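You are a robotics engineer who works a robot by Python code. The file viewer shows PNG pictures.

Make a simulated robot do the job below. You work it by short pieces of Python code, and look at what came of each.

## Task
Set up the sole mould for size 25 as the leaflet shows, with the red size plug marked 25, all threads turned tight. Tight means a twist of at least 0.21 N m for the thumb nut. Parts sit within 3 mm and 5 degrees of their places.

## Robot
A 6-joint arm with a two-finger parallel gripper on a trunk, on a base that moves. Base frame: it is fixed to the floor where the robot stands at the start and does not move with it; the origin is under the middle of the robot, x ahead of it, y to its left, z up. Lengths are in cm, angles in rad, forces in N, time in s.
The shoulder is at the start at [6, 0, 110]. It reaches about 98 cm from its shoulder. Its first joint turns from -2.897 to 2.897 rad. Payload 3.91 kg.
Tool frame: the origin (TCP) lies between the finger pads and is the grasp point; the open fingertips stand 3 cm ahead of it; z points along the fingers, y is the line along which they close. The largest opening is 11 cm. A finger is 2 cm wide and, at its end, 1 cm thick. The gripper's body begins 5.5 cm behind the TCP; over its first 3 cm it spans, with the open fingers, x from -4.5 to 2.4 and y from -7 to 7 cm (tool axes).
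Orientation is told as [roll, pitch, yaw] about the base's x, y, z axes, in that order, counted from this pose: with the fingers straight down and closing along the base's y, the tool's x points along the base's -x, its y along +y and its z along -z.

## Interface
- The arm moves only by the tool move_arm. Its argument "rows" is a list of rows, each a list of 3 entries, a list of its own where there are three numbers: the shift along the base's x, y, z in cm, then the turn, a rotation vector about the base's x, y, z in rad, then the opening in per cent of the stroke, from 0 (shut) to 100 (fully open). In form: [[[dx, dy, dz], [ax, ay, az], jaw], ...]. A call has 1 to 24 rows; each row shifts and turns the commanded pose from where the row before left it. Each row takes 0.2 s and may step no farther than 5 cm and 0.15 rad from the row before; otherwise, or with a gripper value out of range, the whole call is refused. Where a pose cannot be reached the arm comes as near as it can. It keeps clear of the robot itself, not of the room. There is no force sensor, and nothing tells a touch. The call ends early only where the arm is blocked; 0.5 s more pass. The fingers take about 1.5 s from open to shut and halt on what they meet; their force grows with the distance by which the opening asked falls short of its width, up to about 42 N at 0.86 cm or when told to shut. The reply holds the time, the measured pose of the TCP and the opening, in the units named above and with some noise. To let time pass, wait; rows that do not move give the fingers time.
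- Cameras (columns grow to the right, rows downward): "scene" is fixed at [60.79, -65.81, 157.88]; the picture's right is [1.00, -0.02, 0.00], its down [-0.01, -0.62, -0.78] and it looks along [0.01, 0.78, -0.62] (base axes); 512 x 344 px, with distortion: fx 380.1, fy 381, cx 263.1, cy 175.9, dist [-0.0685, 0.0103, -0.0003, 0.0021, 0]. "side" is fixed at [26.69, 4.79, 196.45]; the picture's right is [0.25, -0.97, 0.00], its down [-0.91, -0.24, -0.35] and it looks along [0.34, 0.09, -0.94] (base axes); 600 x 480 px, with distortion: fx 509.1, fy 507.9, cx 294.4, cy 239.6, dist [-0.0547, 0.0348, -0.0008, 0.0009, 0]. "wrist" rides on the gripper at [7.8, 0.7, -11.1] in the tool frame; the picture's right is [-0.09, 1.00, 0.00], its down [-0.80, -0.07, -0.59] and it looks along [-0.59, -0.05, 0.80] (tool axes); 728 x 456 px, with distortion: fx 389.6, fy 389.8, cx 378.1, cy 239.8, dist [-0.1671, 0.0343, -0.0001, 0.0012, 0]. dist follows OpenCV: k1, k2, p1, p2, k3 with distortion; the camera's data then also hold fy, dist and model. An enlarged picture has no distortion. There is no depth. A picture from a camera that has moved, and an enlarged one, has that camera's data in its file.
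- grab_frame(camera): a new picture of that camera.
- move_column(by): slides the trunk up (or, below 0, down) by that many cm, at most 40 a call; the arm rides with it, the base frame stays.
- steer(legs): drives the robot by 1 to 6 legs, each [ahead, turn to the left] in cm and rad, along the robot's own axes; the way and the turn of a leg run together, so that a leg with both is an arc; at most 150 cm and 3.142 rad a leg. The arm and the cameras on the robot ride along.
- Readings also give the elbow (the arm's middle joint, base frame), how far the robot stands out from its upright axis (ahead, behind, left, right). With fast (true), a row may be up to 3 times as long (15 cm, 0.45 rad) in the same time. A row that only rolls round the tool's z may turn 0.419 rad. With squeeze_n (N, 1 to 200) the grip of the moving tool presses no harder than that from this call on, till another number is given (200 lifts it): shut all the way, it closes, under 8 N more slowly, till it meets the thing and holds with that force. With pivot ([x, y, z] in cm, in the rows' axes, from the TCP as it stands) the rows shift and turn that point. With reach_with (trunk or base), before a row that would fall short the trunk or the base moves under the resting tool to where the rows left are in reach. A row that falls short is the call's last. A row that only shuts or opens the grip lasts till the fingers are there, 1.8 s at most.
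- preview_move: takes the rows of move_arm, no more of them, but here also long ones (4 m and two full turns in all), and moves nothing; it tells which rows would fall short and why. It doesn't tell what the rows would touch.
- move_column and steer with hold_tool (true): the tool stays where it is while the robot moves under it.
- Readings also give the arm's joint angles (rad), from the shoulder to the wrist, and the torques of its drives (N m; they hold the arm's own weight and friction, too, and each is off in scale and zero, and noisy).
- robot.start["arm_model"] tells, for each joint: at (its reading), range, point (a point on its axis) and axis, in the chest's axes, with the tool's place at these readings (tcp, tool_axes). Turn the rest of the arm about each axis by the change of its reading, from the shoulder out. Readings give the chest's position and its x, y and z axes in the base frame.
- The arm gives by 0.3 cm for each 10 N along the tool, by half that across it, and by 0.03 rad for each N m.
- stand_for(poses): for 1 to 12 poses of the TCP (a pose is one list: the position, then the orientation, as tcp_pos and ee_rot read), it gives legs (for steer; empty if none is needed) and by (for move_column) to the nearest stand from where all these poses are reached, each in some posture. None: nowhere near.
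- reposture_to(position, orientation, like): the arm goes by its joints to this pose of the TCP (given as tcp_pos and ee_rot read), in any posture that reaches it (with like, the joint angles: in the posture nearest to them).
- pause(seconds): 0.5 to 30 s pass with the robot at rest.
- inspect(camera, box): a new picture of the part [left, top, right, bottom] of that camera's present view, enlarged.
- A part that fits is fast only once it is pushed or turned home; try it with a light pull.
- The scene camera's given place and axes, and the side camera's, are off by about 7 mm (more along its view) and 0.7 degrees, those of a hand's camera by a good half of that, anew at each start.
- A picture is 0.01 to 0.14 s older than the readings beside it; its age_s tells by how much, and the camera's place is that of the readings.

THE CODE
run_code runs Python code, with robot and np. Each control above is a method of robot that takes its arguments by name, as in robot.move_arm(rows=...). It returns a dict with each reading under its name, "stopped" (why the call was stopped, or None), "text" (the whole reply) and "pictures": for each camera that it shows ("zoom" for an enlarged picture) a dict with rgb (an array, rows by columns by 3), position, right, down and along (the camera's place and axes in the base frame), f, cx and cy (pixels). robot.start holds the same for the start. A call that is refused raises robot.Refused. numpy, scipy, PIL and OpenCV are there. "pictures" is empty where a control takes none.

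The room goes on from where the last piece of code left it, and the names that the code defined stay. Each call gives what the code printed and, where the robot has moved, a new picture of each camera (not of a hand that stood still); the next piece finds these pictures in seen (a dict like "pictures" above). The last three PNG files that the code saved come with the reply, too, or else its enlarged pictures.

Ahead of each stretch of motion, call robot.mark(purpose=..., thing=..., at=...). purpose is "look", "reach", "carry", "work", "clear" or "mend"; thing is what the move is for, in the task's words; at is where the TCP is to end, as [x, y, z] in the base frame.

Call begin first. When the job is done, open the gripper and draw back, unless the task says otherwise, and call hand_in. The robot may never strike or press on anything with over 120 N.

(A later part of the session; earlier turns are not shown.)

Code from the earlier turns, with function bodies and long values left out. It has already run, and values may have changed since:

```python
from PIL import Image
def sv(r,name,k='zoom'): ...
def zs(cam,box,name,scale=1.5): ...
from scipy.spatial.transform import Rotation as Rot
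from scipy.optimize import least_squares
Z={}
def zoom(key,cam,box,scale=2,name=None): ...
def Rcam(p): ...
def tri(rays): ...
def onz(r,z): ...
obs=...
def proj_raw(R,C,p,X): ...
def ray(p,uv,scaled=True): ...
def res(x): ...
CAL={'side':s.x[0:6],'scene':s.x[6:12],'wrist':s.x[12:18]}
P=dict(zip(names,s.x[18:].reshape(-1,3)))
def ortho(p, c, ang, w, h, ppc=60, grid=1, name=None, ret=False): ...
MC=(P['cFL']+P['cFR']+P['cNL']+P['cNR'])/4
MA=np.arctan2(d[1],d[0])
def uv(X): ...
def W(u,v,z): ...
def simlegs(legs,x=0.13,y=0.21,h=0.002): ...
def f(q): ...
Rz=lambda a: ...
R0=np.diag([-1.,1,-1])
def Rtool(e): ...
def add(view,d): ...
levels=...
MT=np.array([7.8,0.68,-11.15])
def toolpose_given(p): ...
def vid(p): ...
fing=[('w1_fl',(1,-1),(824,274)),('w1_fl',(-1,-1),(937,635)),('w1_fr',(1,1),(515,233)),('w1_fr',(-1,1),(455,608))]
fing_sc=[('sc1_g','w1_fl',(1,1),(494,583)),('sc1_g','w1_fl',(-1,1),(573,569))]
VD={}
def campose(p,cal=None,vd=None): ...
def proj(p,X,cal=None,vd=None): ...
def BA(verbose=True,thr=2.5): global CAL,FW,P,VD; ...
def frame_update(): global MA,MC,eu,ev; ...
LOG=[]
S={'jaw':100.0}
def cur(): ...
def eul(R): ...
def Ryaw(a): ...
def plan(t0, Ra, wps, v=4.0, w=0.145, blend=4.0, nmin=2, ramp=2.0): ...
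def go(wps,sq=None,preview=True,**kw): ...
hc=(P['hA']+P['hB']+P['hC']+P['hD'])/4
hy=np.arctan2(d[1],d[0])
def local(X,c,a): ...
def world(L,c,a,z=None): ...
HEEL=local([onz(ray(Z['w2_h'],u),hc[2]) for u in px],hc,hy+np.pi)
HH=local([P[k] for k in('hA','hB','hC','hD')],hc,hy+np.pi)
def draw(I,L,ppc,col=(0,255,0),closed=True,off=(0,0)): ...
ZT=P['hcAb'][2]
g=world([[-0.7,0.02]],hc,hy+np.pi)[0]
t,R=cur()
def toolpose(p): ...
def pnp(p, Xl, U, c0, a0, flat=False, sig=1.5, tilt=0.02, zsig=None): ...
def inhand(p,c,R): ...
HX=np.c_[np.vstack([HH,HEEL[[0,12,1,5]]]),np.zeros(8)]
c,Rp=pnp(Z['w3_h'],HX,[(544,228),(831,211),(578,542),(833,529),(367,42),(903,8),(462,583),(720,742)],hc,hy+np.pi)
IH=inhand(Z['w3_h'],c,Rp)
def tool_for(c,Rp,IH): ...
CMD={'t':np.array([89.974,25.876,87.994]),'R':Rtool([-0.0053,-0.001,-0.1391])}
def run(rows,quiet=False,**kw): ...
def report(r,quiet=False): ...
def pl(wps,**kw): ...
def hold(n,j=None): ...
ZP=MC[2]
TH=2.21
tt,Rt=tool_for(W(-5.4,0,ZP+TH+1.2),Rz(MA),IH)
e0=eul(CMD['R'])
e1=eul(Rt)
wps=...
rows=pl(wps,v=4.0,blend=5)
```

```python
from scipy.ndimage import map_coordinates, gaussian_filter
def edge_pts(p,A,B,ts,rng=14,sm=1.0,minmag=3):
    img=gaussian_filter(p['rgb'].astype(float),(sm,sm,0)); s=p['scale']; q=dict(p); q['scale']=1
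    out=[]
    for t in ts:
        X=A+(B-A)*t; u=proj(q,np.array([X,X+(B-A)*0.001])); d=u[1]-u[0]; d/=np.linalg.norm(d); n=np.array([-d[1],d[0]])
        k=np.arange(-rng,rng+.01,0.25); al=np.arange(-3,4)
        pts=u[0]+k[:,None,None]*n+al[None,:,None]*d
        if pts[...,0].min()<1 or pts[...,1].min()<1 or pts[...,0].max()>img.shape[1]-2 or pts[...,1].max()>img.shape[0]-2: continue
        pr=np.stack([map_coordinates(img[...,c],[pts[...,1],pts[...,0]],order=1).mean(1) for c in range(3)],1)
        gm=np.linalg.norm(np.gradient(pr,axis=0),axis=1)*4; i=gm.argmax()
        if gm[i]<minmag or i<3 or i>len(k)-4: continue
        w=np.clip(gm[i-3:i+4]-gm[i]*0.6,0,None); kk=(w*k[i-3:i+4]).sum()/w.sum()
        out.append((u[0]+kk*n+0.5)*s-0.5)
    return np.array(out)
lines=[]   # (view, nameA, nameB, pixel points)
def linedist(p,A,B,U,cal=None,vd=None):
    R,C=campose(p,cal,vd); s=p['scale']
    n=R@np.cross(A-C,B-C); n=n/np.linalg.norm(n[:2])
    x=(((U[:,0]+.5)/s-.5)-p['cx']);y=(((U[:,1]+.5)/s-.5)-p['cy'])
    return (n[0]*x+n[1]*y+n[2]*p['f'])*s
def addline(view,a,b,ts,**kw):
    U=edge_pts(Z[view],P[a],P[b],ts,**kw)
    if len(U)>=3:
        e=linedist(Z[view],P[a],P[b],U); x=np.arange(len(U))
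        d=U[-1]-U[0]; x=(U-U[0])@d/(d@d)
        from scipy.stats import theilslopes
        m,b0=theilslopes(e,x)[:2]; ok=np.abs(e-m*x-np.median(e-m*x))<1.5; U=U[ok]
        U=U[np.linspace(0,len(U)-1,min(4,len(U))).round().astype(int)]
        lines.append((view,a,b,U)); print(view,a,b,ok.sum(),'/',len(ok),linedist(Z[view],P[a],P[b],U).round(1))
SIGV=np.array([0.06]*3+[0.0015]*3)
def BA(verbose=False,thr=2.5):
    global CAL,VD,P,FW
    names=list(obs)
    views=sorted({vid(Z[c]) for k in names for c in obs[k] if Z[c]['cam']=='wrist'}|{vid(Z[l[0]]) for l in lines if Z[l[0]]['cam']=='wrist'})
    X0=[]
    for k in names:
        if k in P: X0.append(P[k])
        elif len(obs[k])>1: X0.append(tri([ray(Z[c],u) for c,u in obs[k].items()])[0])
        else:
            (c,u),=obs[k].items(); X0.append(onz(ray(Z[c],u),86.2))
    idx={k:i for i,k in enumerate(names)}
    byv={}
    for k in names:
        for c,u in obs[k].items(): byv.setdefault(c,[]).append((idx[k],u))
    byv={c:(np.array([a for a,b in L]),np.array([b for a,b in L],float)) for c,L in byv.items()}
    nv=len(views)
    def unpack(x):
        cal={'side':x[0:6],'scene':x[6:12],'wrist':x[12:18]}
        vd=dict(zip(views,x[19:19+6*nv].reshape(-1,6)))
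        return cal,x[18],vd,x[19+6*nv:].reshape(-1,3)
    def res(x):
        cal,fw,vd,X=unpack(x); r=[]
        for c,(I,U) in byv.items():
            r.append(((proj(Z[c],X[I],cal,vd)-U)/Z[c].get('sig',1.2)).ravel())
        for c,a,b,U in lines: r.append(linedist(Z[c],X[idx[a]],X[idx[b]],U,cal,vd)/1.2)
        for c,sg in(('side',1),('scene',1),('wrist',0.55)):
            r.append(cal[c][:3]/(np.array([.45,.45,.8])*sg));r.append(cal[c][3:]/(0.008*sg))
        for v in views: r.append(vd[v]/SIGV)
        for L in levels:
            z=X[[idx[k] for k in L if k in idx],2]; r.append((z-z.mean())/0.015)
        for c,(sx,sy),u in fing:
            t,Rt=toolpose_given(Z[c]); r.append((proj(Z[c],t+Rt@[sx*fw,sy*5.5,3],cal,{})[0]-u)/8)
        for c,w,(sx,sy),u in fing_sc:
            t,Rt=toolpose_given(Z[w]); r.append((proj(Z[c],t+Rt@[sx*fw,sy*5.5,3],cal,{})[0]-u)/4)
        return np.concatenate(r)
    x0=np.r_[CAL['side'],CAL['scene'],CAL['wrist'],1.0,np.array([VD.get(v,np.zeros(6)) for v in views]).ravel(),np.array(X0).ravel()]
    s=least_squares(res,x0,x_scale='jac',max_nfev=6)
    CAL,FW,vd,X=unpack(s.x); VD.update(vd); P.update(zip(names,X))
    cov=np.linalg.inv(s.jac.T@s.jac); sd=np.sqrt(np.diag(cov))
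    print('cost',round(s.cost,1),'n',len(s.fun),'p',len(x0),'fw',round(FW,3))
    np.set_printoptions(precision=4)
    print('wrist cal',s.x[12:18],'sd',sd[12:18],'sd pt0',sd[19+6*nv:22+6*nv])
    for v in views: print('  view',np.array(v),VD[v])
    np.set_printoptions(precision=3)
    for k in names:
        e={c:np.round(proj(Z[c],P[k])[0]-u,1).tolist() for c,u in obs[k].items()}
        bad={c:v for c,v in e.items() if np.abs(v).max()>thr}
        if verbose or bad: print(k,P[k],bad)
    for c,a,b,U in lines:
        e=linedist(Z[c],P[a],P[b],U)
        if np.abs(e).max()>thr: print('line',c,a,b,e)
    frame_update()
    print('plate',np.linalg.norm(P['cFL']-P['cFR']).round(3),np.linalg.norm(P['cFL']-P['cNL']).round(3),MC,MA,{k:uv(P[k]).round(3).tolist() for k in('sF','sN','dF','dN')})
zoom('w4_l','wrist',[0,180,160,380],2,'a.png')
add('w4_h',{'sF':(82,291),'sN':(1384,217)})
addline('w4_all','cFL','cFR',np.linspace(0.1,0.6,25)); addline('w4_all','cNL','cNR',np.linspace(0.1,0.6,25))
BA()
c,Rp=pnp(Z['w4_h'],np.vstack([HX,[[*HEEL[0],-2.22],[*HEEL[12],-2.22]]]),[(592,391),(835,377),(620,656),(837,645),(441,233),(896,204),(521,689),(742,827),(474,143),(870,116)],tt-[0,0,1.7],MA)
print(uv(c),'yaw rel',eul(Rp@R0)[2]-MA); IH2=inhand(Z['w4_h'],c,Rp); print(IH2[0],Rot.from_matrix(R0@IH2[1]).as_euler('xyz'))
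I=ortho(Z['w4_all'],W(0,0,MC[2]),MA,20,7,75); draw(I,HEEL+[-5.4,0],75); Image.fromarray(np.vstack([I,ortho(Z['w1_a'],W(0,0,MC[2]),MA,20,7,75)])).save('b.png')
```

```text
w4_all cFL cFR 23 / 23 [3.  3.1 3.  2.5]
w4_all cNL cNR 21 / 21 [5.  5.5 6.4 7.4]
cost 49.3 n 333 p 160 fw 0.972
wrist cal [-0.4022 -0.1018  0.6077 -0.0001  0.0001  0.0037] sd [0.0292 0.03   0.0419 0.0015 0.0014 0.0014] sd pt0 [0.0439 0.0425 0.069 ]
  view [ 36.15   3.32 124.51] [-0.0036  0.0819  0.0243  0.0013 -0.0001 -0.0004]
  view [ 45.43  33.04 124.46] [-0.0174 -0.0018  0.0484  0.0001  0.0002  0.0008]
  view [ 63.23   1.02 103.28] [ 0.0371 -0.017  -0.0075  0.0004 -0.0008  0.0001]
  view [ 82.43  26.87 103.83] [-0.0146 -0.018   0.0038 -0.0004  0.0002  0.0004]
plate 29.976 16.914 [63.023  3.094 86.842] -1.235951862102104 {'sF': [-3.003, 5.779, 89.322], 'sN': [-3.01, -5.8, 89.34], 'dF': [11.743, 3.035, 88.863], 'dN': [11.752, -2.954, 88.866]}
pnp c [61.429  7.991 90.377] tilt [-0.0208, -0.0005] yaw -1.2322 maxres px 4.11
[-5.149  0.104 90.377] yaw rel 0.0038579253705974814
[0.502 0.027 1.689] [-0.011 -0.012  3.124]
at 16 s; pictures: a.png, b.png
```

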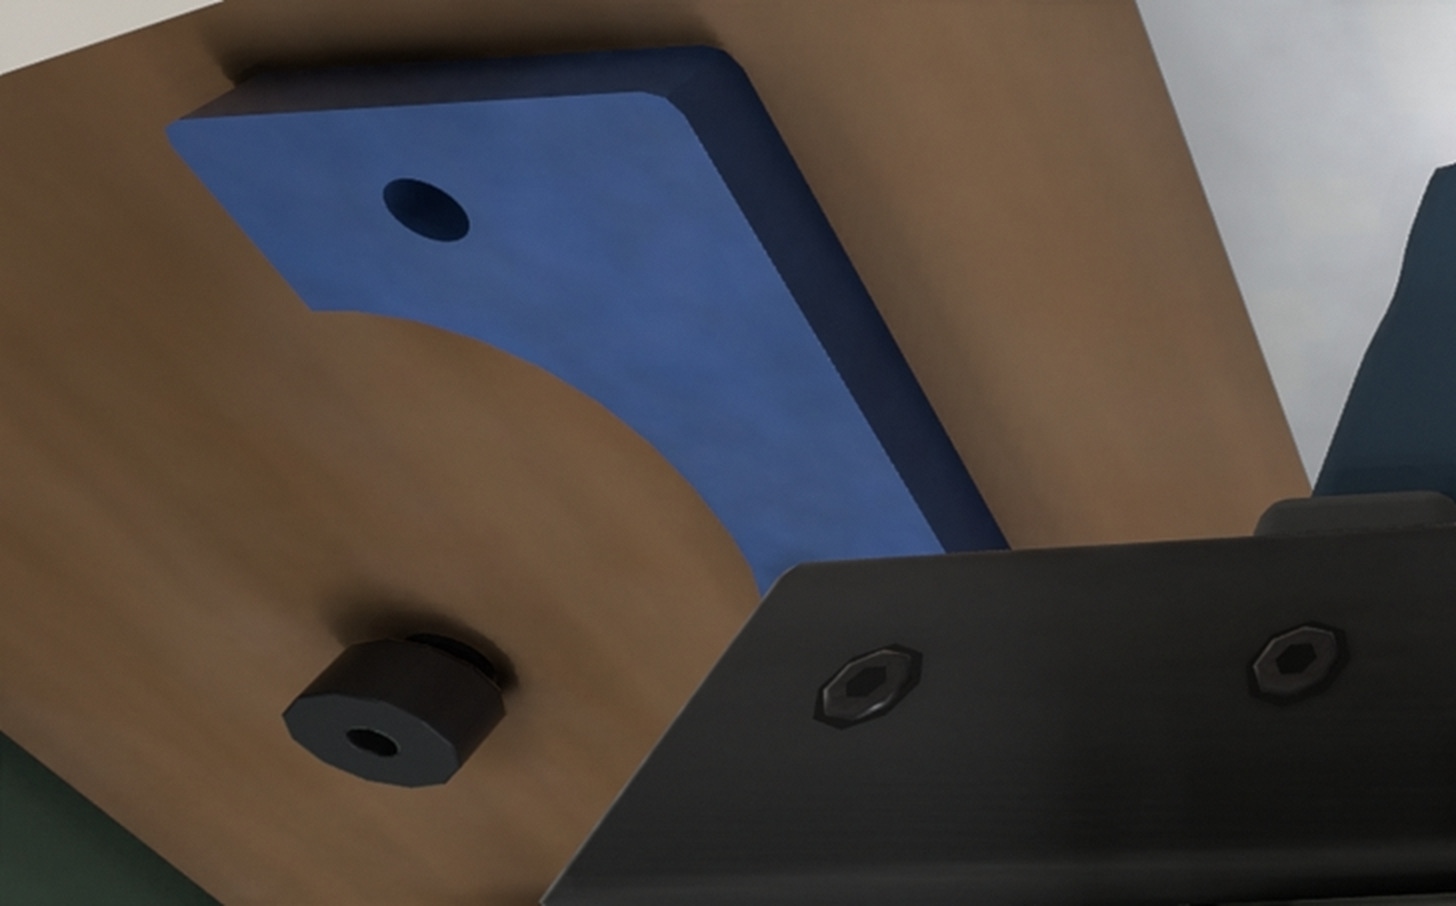

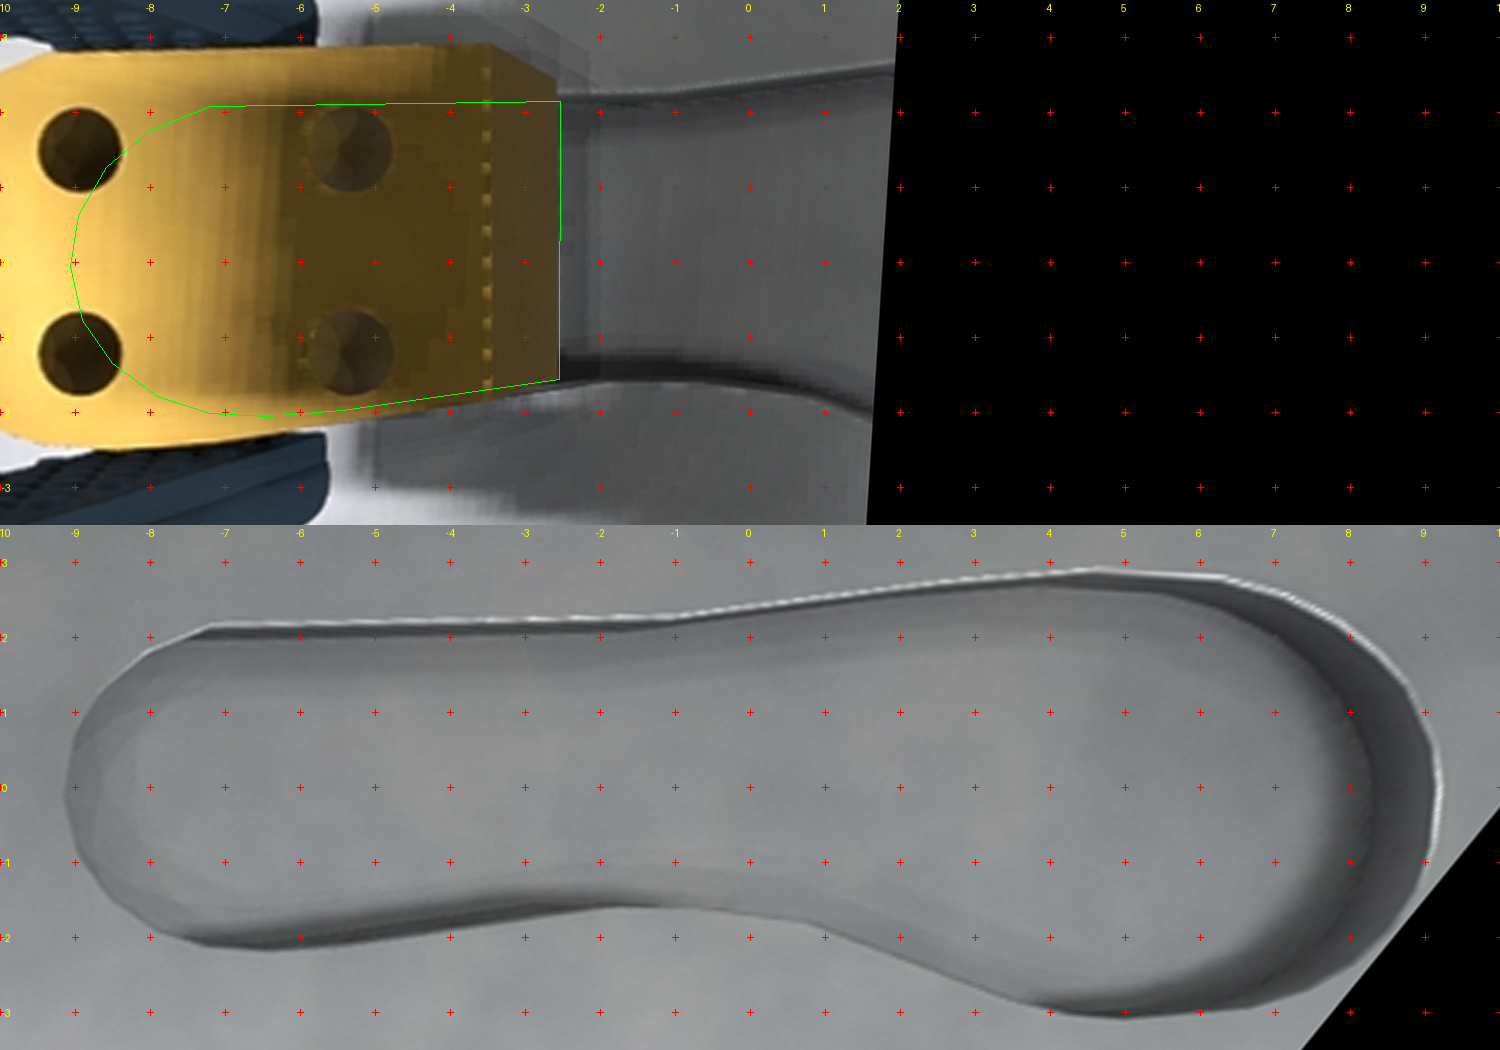

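```python
add('w4_l',{'B_h1':(426,210),'nut1':(372,741)})
BA()
def part_now(p,IH):
    t,Rt=toolpose(p); return t+Rt@IH[0],Rt@IH[1]
def cmd_for(p,IH,c,Rp):
    # commanded pose that brings the held part to (c,Rp), from the offset measured in picture p
    t,Rt=toolpose(p); tt,Rg=tool_for(c,Rp,IH)
    return CMD['t']+(tt-t),Rg@Rt.T@CMD['R']
c,Rp=pnp(Z['w3_h'],HX,[(544,228),(831,211),(578,542),(833,529),(367,42),(903,8),(462,583),(720,742)],hc,hy+np.pi,tilt=0.003)
IH=inhand(Z['w3_h'],c,Rp)
c,Rp=part_now(Z['w4_h'],IH); print(uv(c),proj(Z['w4_h'],c+HX@Rp.T).round(0).tolist())
ZP=MC[2]; ZR=ZP-0.6
tc,Rc=cmd_for(Z['w4_h'],IH,W(-5.39,-0.02,ZP+2.2+0.25),Rz(MA)); print(tc-CMD['t'])
r=run(pl([(tc,Rc,0)],v=0.8)+hold(2))
zoom('w5_all','wrist',[130,0,630,310],2,'a.png');zoom('w5_h','wrist',[270,70,510,290],2,'b.png');
```

```text
cost 49.6 n 337 p 160 fw 0.972
wrist cal [-0.4008 -0.103   0.6081 -0.      0.0002  0.0038] sd [0.027  0.0296 0.0418 0.0015 0.0013 0.0013] sd pt0 [0.0435 0.0421 0.0688]
  view [ 36.15   3.32 124.51] [-0.004   0.0828  0.0246  0.0014 -0.0001 -0.0005]
  view [ 45.43  33.04 124.46] [-0.0167 -0.002   0.047   0.0001  0.0003  0.0007]
  view [ 63.23   1.02 103.28] [ 0.0351 -0.0184 -0.0058  0.0005 -0.0009  0.0003]
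  view [ 82.43  26.87 103.83] [-0.0134 -0.0179  0.0028 -0.0004  0.0002  0.0004]
plate 29.977 16.915 [63.023  3.093 86.843] -1.2358444351281452 {'sF': [-3.006, 5.778, 89.325], 'sN': [-3.011, -5.8, 89.342], 'dF': [11.743, 3.035, 88.865], 'dN': [11.751, -2.955, 88.868]}
pnp c [89.442 25.913 86.02 ] tilt [-0.0002, -0.0012] yaw 2.9879 maxres px 1.71
[-5.162  0.101 90.367] [[591.0, 389.0], [836.0, 375.0], [620.0, 656.0], [837.0, 646.0], [440.0, 231.0], [898.0, 203.0], [521.0, 694.0], [743.0, 827.0]]
[-0.185  0.167 -1.072]
t 17.7 tcp [61.05, 8.89, 91.08] [-0.005, -0.002, 1.927] | cam [61.097  8.749 90.895] [-0.0057, -0.0014, 1.9248] open 4.04 stopped None
   meas-cmd [ 0.151 -0.048  0.079] [0.0013, 0.0017, 0.0037] q [0.606, 0.525, 0.0, 2.142, 0.01, 0.469, -2.171] tau [-0.51, -17.36, 0.43, -5.44, -0.01, -0.03, -0.18]
at 18 s; pictures: scene, wrist, side, a.png, b.png
```

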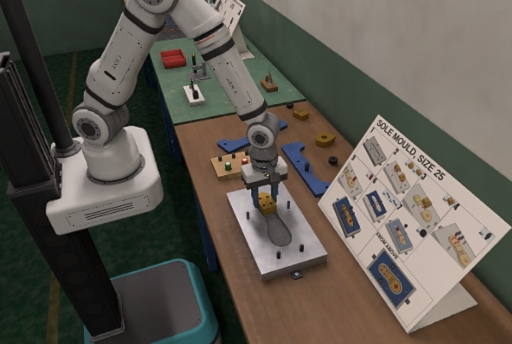

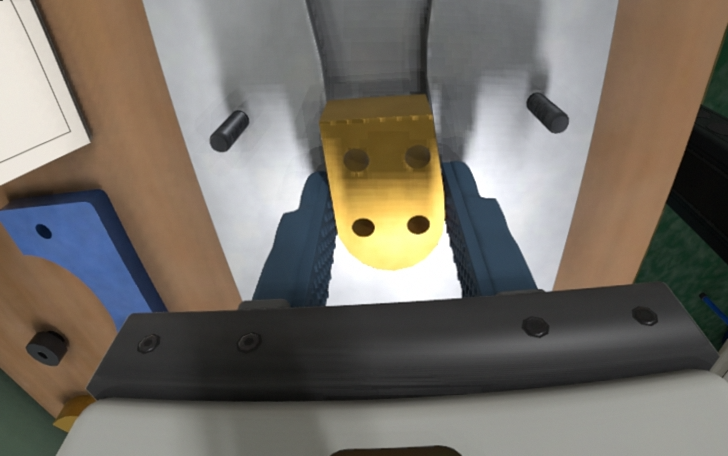

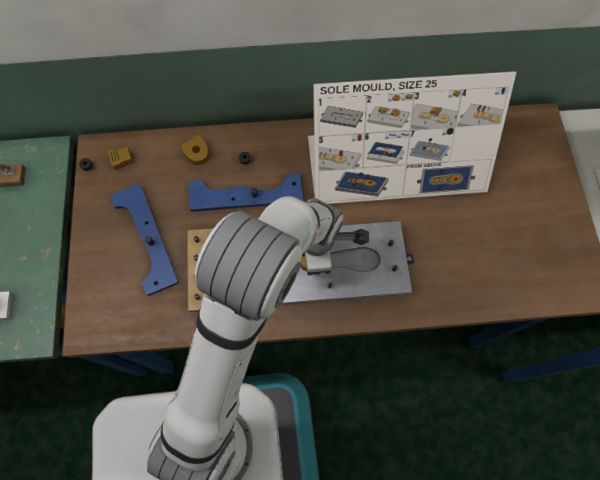

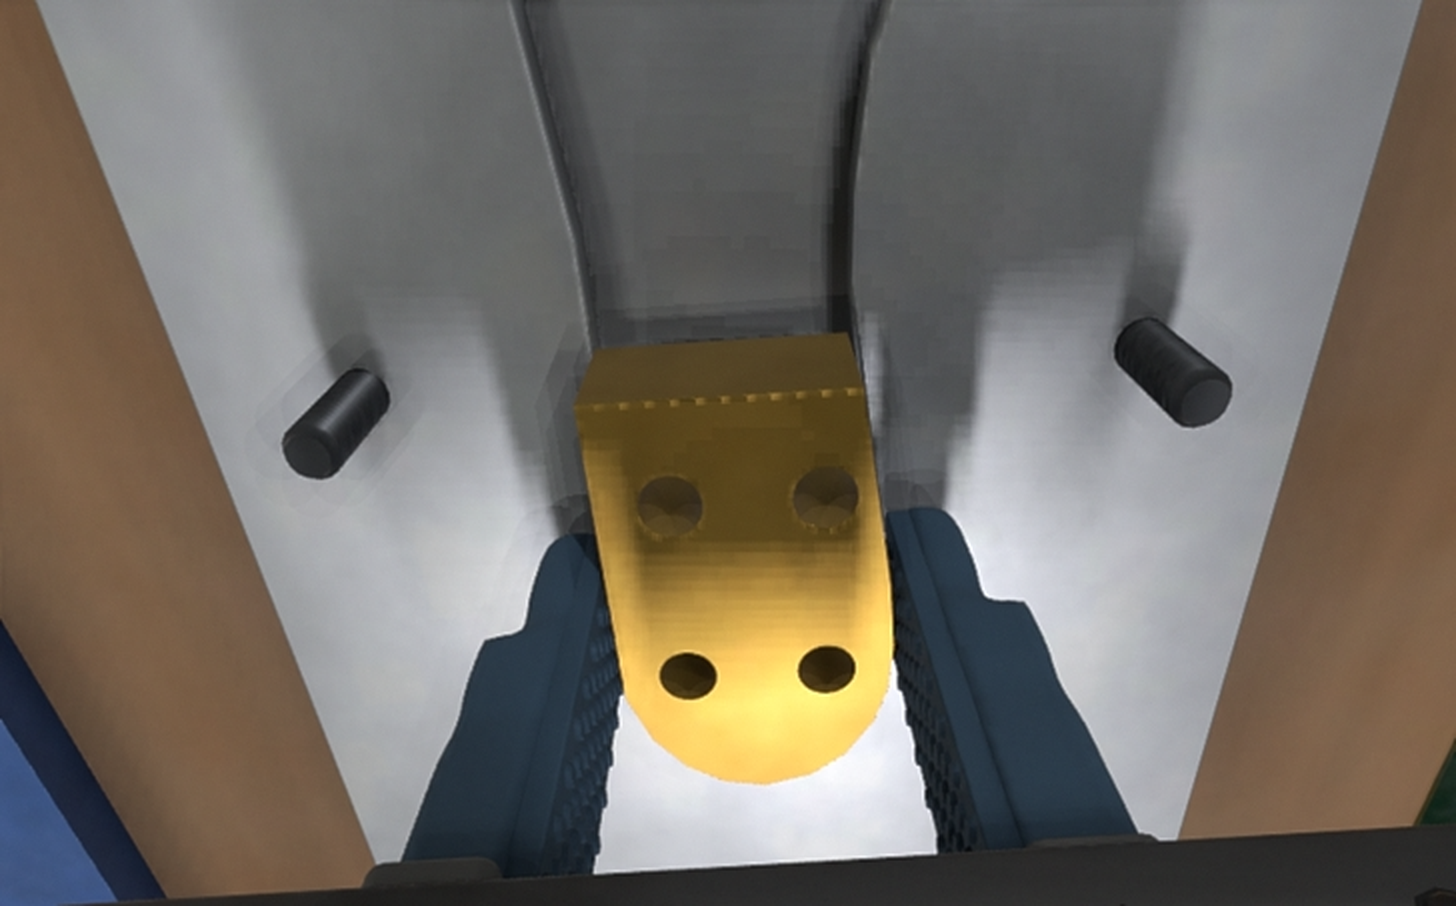

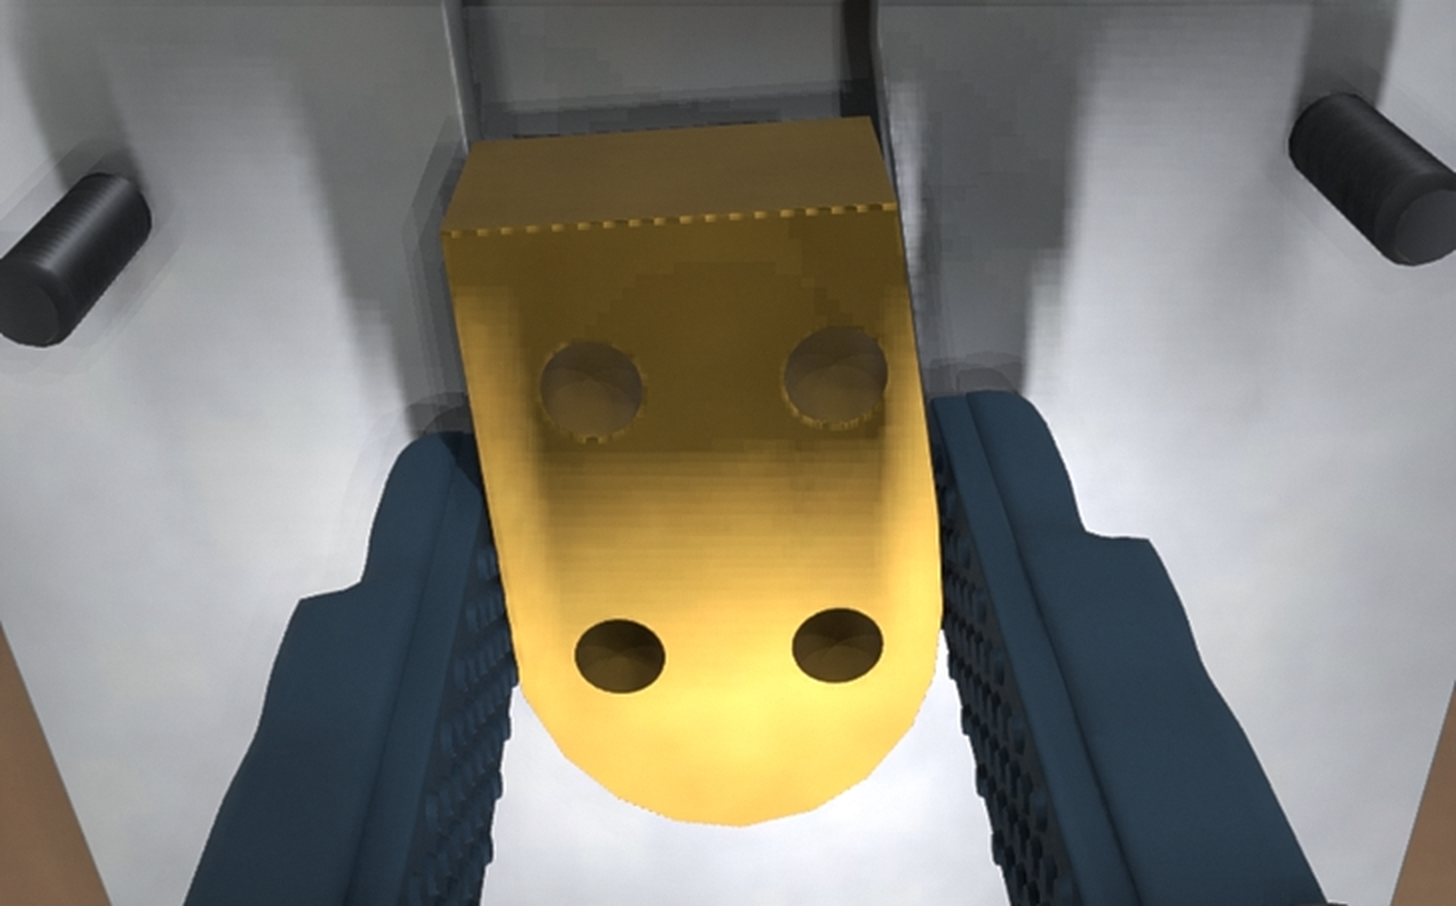

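```python
def localize(pts=(),lns=(),sig=1.2,show=True):
    # pts: (view,X,px) ; lns: (view,A,B,U). Solves the pose error of this one wrist view.
    v0=(pts[0][0] if len(pts) else lns[0][0]); v=vid(Z[v0])
    def f(x):
        vd={v:x}; r=[x/SIGV]
        for c,X,u in pts: r.append((proj(Z[c],P[X] if isinstance(X,str) else X,None,vd)[0]-u)/sig)
        for c,A,B,U in lns: r.append(linedist(Z[c],P[A] if isinstance(A,str) else A,P[B] if isinstance(B,str) else B,U,None,vd)/sig)
        return np.concatenate(r)
    s=least_squares(f,np.zeros(6),x_scale=SIGV); VD[v]=s.x
    if show: print('view delta',s.x[:3],s.x[3:].round(4).tolist(),'res',(s.fun[6:]*sig).round(1))
def getline(view,a,b,ts,**kw):
    n=len(lines); addline(view,a,b,ts,**kw)
    return [lines.pop()] if len(lines)>n else []
L=getline('w5_all','cFL','cFR',np.linspace(0.1,0.6,25))+getline('w5_all','cNL','cNR',np.linspace(0.1,0.6,25))
localize([('w5_all','sF',(308,454)),('w5_all','sN',(1207,402))],L)
c,Rp=part_now(Z['w5_h'],IH); print(uv(c),Rot.from_matrix(Rp@Rz(-MA)).as_rotvec(),'gap',c[2]-2.2-ZP)
print(toolpose(Z['w5_h'])[0]-CMD['t'],toolpose(Z['w4_h'])[0]-(LOG[-2][3]-LOG[-2][8]))
```

```text
w5_all cFL cFR 23 / 23 [2.9 3.5 4.1 4.9]
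w5_all cNL cNR 21 / 21 [-2.9 -3.5 -3.9 -4.6]
view delta [ 0.021 -0.021  0.099] [0.0001, 0.0004, 0.0003] res [ 0.1  0.2 -1.2 -0.7  0.2  0.3  0.1  0.  -0.2 -0.4 -0.6 -0.6]
[-5.462  0.037 89.295] [0.004 0.002 0.001] gap 0.25176504362751473
[ 0.165 -0.069  0.18 ] [ 0.132 -0.148  0.176]
at 18 s; pictures: none, as the robot has not moved
```

```python
t1,R1=cmd_for(Z['w5_h'],IH,W(-5.34,-0.02,ZP+2.2+0.12),Rz(MA))
t2,R2=cmd_for(Z['w5_h'],IH,W(-5.35,-0.02,ZP+2.2-0.25),Rz(MA))
t3,R3=cmd_for(Z['w5_h'],IH,W(-5.42,-0.02,ZP+2.2-0.66),Rz(MA))
def rel(seq,j=None):
    rows=[];t=CMD['t'].copy();R=CMD['R'].copy()
    for s in seq:
        tn,Rn=s[0],s[1]; jj=s[2] if len(s)>2 else (S['jaw'] if j is None else j)
        rows.append([(np.array(tn)-t).round(4).tolist(),Rot.from_matrix(Rn@R.T).as_rotvec().round(5).tolist(),jj]); t=np.array(tn);R=Rn
    return rows
r=run(rel([(t1,R1),((t1+t2)/2,R1),(t2,R2),((t2+t3)/2,R2),(t3,R3)])+hold(2))
zoom('w6_all','wrist',[130,0,630,310],2,'a.png');zoom('sc6','scene',[235,175,305,235],2,'b.png');
```

```text
t 19.2 tcp [60.94, 8.77, 90.05] [-0.007, 0.0, 1.926] | cam [60.895  8.732 90.018] [-0.0087, 0.001, 1.9265] open 4.04 stopped None
   meas-cmd [-0.009 -0.015  0.116] [0.0045, -0.0003, 0.0064] q [0.607, 0.545, 0.0, 2.149, 0.012, 0.443, -2.175] tau [-0.07, -17.08, 0.44, -4.29, -0.15, 0.31, -0.12]
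at 19 s; pictures: scene, wrist, side, a.png, b.png
```

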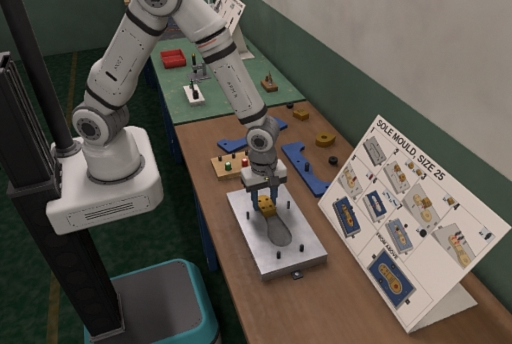

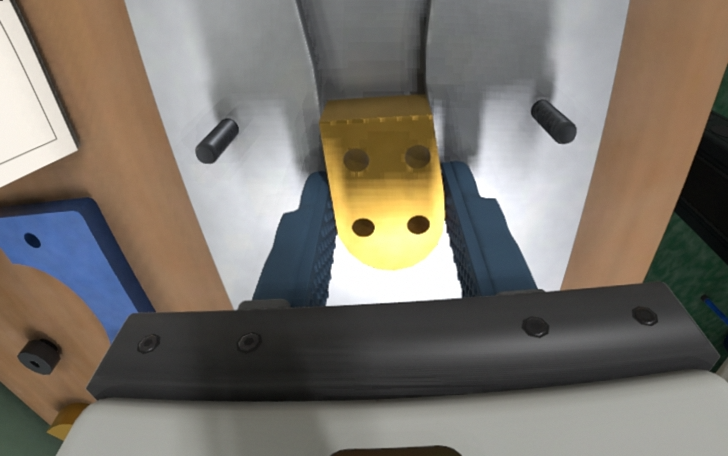

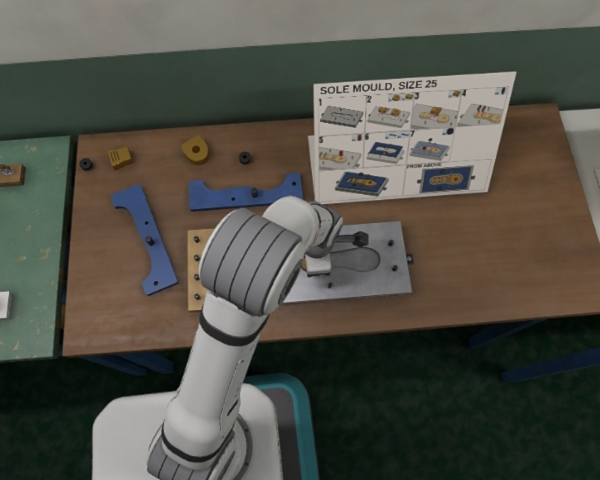

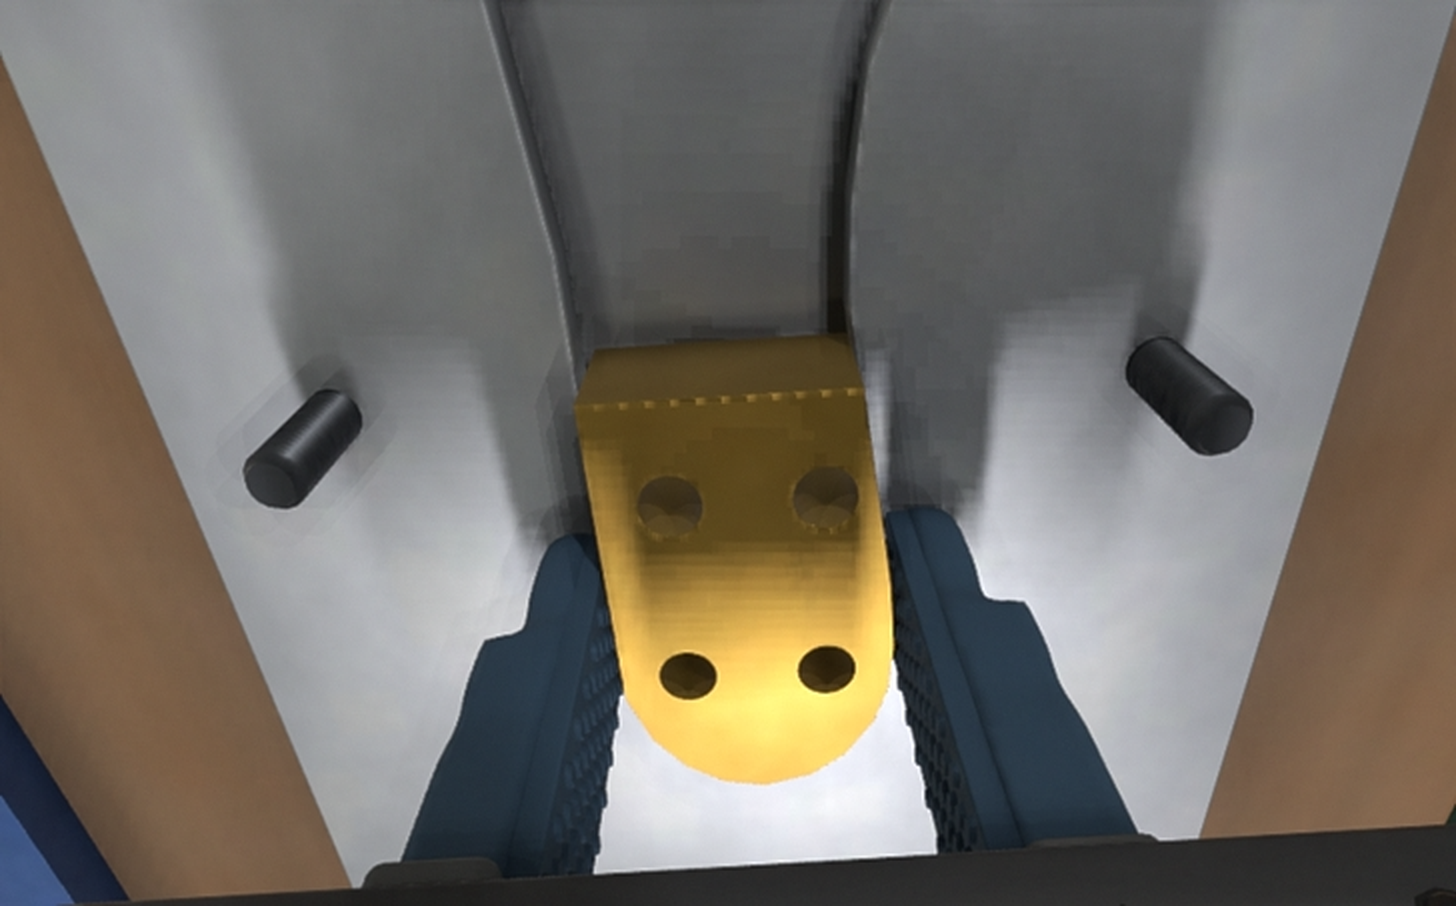

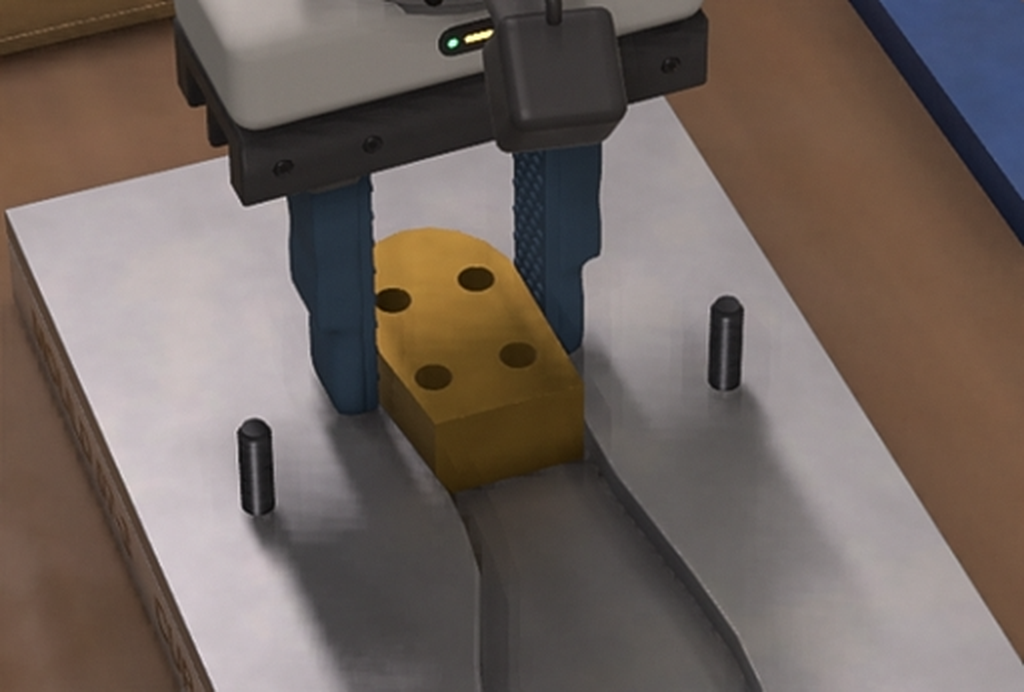

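```python
L=getline('w6_all','cFL','cFR',np.linspace(0.1,0.6,25))+getline('w6_all','cNL','cNR',np.linspace(0.1,0.6,25))
localize([('w6_all','sF',(270,483)),('w6_all','sN',(1229,429))],L)
c,Rp=part_now(Z['w6_all'],IH); print(uv(c),Rot.from_matrix(Rp@Rz(-MA)).as_rotvec(),'gap',c[2]-2.2-ZP)
print(toolpose(Z['w6_all'])[0]-CMD['t'])
zoom('side_toe','side',[145,110,245,190],2)
ZI=P['toe_h'][2]; print(ZI,P['hcAb'][2])
d=P['toe_c1']-P['toe_h']
ortho(Z['side_toe'],P['toe_h'],MA+np.radians(-58.5),9,8,120,name='a.png');
```

```text
w6_all cFL cFR 21 / 21 [4.1 4.5 4.5 4.1]
w6_all cNL cNR 19 / 19 [1.1 1.4 1.5 1.5]
view delta [ 0.086 -0.031  0.023] [0.0002, 0.0014, -0.0008] res [ 0.3 -0.7 -3.3 -0.5  0.5  0.6  0.3 -0.6 -0.9 -0.8 -1.  -1.2]
[-5.482 -0.098 88.345] [ 0.003 -0.001  0.001] gap -0.6979988594900135
[ 0.069 -0.042  0.143]
86.25505536337133 84.02310472703711
at 19 s; pictures: a.png
```

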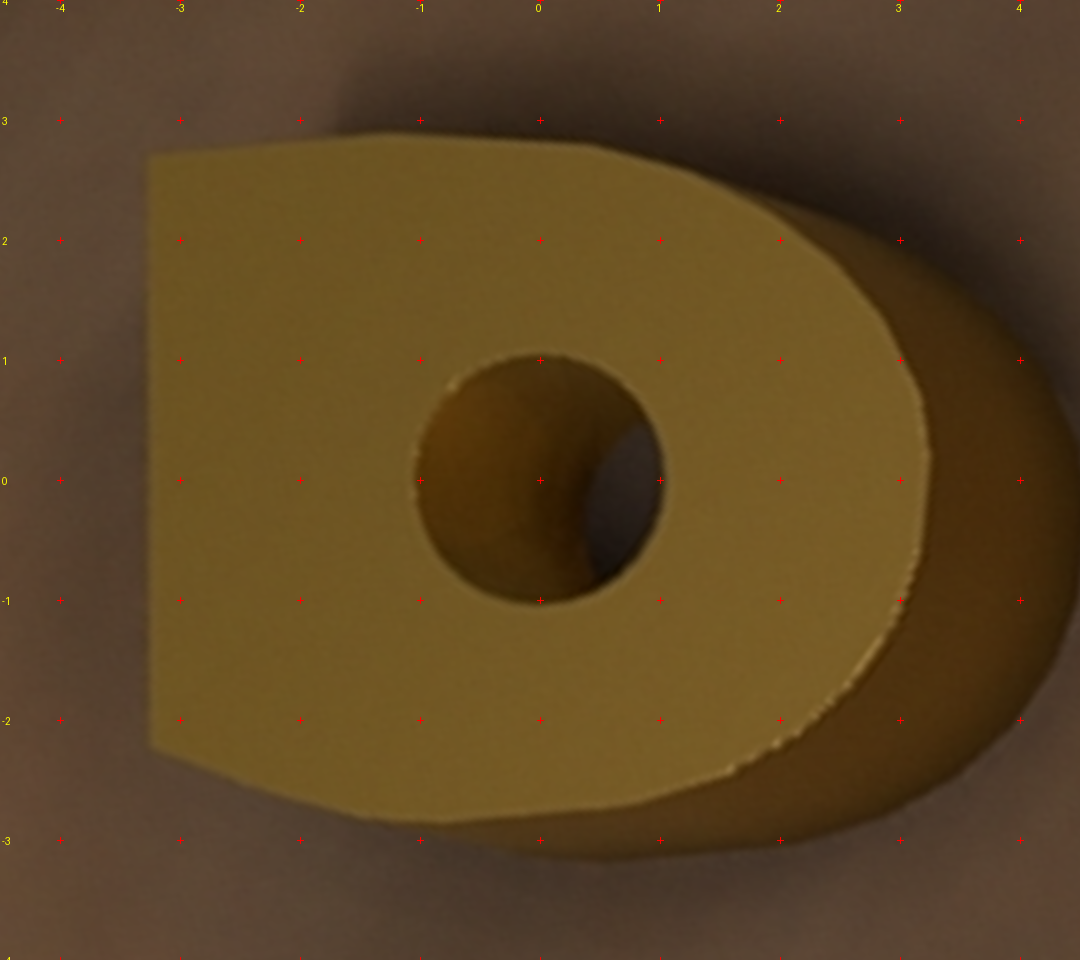

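```python
HEEL_AT=uv(c)
ta=MA+np.radians(-58.5)
g=world([[-0.6,0.02]],P['toe_h'],ta)[0]; ty=ta+np.pi
robot.mark(purpose='clear',thing='heel insert',at=(CMD['t']+[0,0,4]).tolist())
run([[[0,0,0],[0,0,0],48]],quiet=True)
e0=eul(CMD['R'])
rows=pl([(CMD['t']+[0,0,6.5],[0,0,e0[2]],52),([g[0]-1,g[1]-2,96.5],[0,0,ty+0.05],72),([g[0],g[1],92.5],[0,0,ty],72)],blend=5)
print(len(rows),robot.preview_move(rows=rows)['text'])
robot.mark(purpose='reach',thing='toe insert',at=[float(g[0]),float(g[1]),87.9])
r=run(rows+hold(2))
zoom('w7_t','wrist',[270,45,510,235],2,'a.png');zoom('sc7','scene',[235,175,305,235],2,'b.png');
```

```text
15 every row is in reach
t 25.1 tcp [82.92, 44.23, 92.69] [0.0, 0.002, 0.886] | cam [82.799 43.969 92.599] [-0.0006, 0.0041, 0.8855] open 5.25 stopped None
   meas-cmd [ 0.09  -0.171  0.099] [-0.0035, 0.0021, 0.0007] q [-0.003, 0.984, 0.0, 1.127, 0.0, 1.03, -0.511] tau [-0.43, -24.18, 0.23, -8.04, -0.01, -0.02, -0.1]
at 25 s; pictures: scene, wrist, side, a.png, b.png
```

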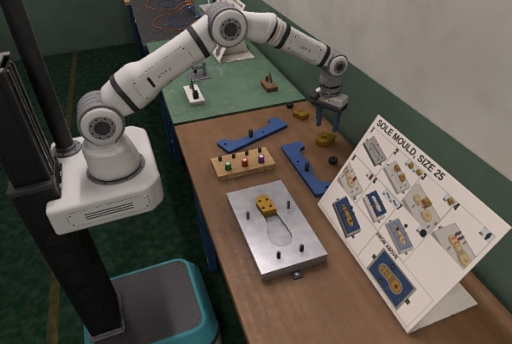

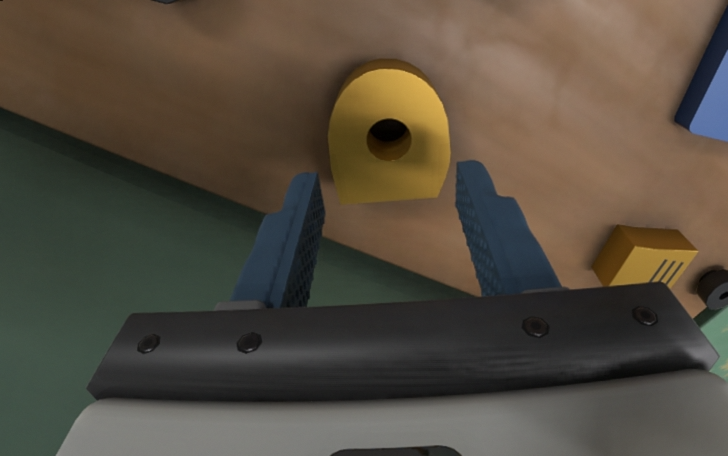

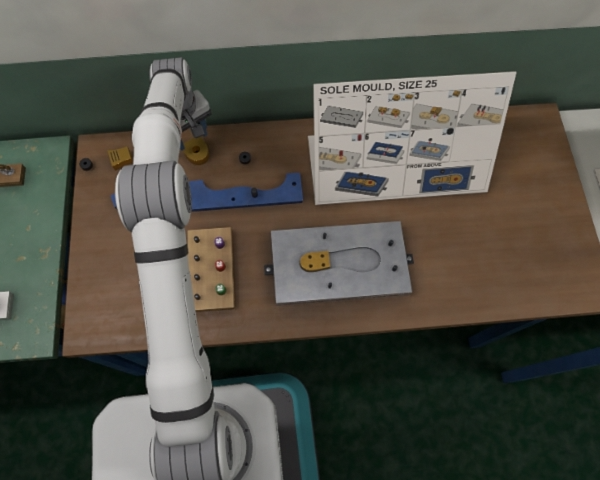

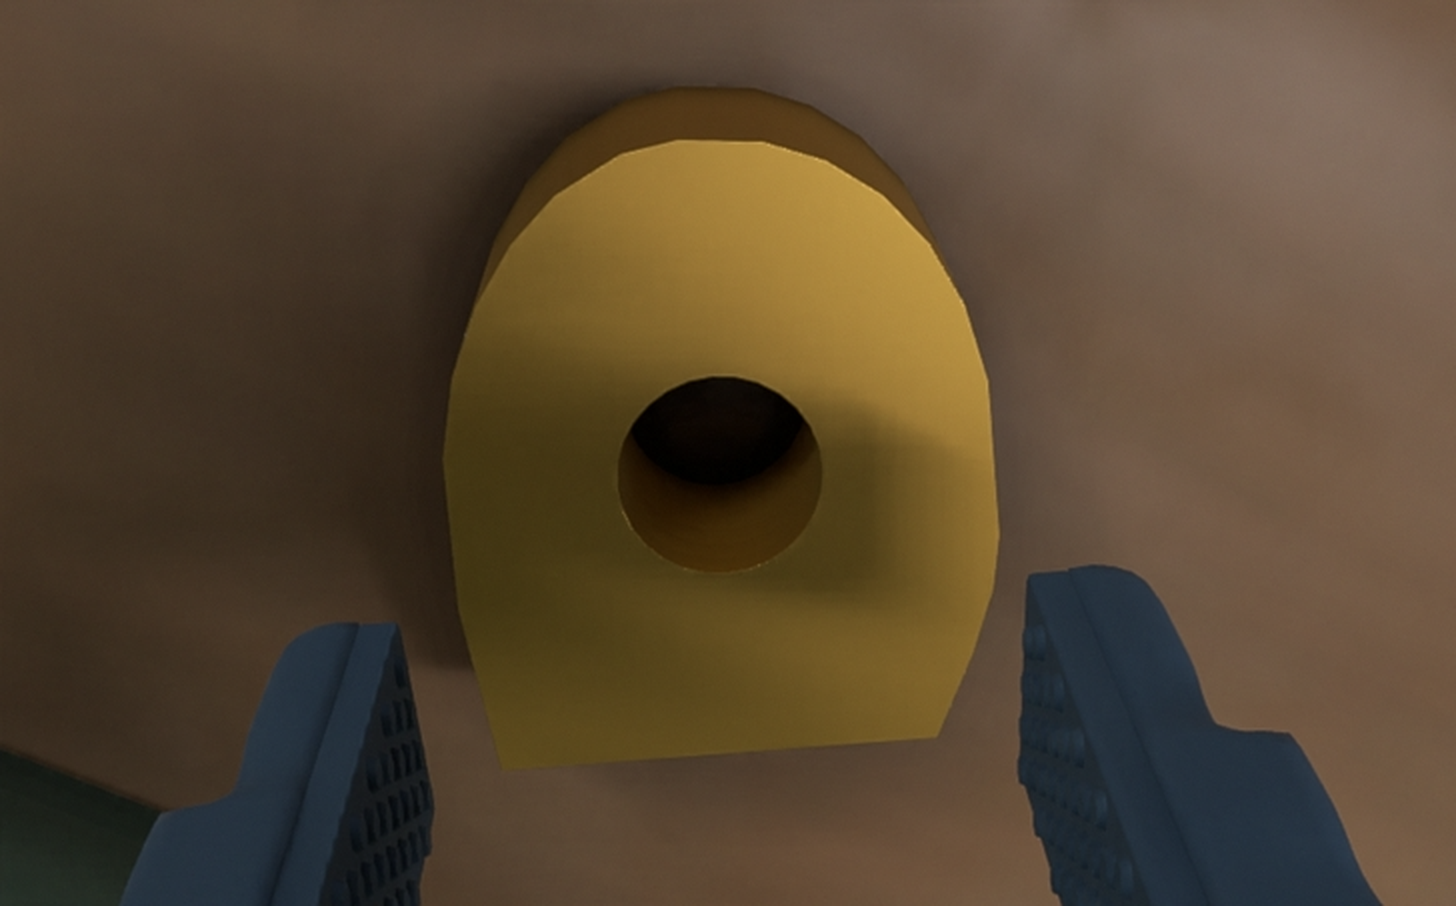

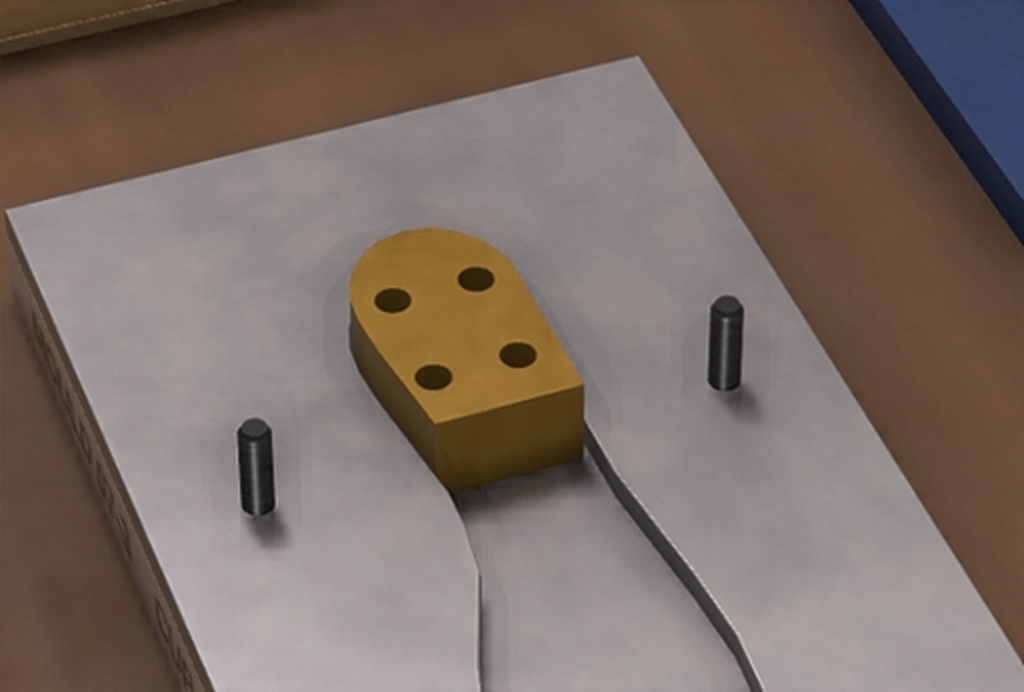

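```python
print([r_[2] for r_ in rows]); print(S['last']['text']); print([ (l[0],l[7]) for l in LOG])
zoom('w7_r','wrist',[560,60,728,330],2,'a.png')
print({k:proj(Z['w7_t'],P[k])[0].round(0).tolist() for k in ('toe_h','toe_c1')})
```

```text
[48.57, 50.3, 53.07, 55.13, 57.02, 58.91, 60.8, 62.69, 64.58, 66.47, 68.36, 70.23, 71.78, 72.0, 72.0]
time: 25.1
tcp_pos: [82.92, 44.23, 92.69]
ee_rot: [0.0, 0.002, 0.886]
opening: 5.25
joint angles: [-0.003, 0.984, 0.0, 1.127, 0.0, 1.03, -0.511]
joint torques: [-0.43, -24.18, 0.23, -8.04, -0.01, -0.02, -0.1]
elbow: [51.57, 32.09, 129.03]
joints allow a turn about the tool's z of: [3.491, -2.443]
trunk travel left (down, up): [-52.5, 8.5]
robot x, y, heading: [12.78, 16.83, 0.373]
stands out: [80.0, 26.0, 27.4, 26.3]
chest position: [13.07, 16.69, 109.95]
chest axes: [[0.9317, 0.3632, -0.0002], [-0.3632, 0.9317, 0.0], [0.0002, 0.0001, 1.0]]
[(9.4, 6.7), (12.3, 4.04), (16.4, 4.04), (17.7, 4.04), (19.2, 4.04), (20.6, 5.25), (25.1, 5.25)]
{'toe_h': [727.0, 494.0], 'toe_c1': [508.0, 783.0]}
at 25 s; pictures: a.png
```

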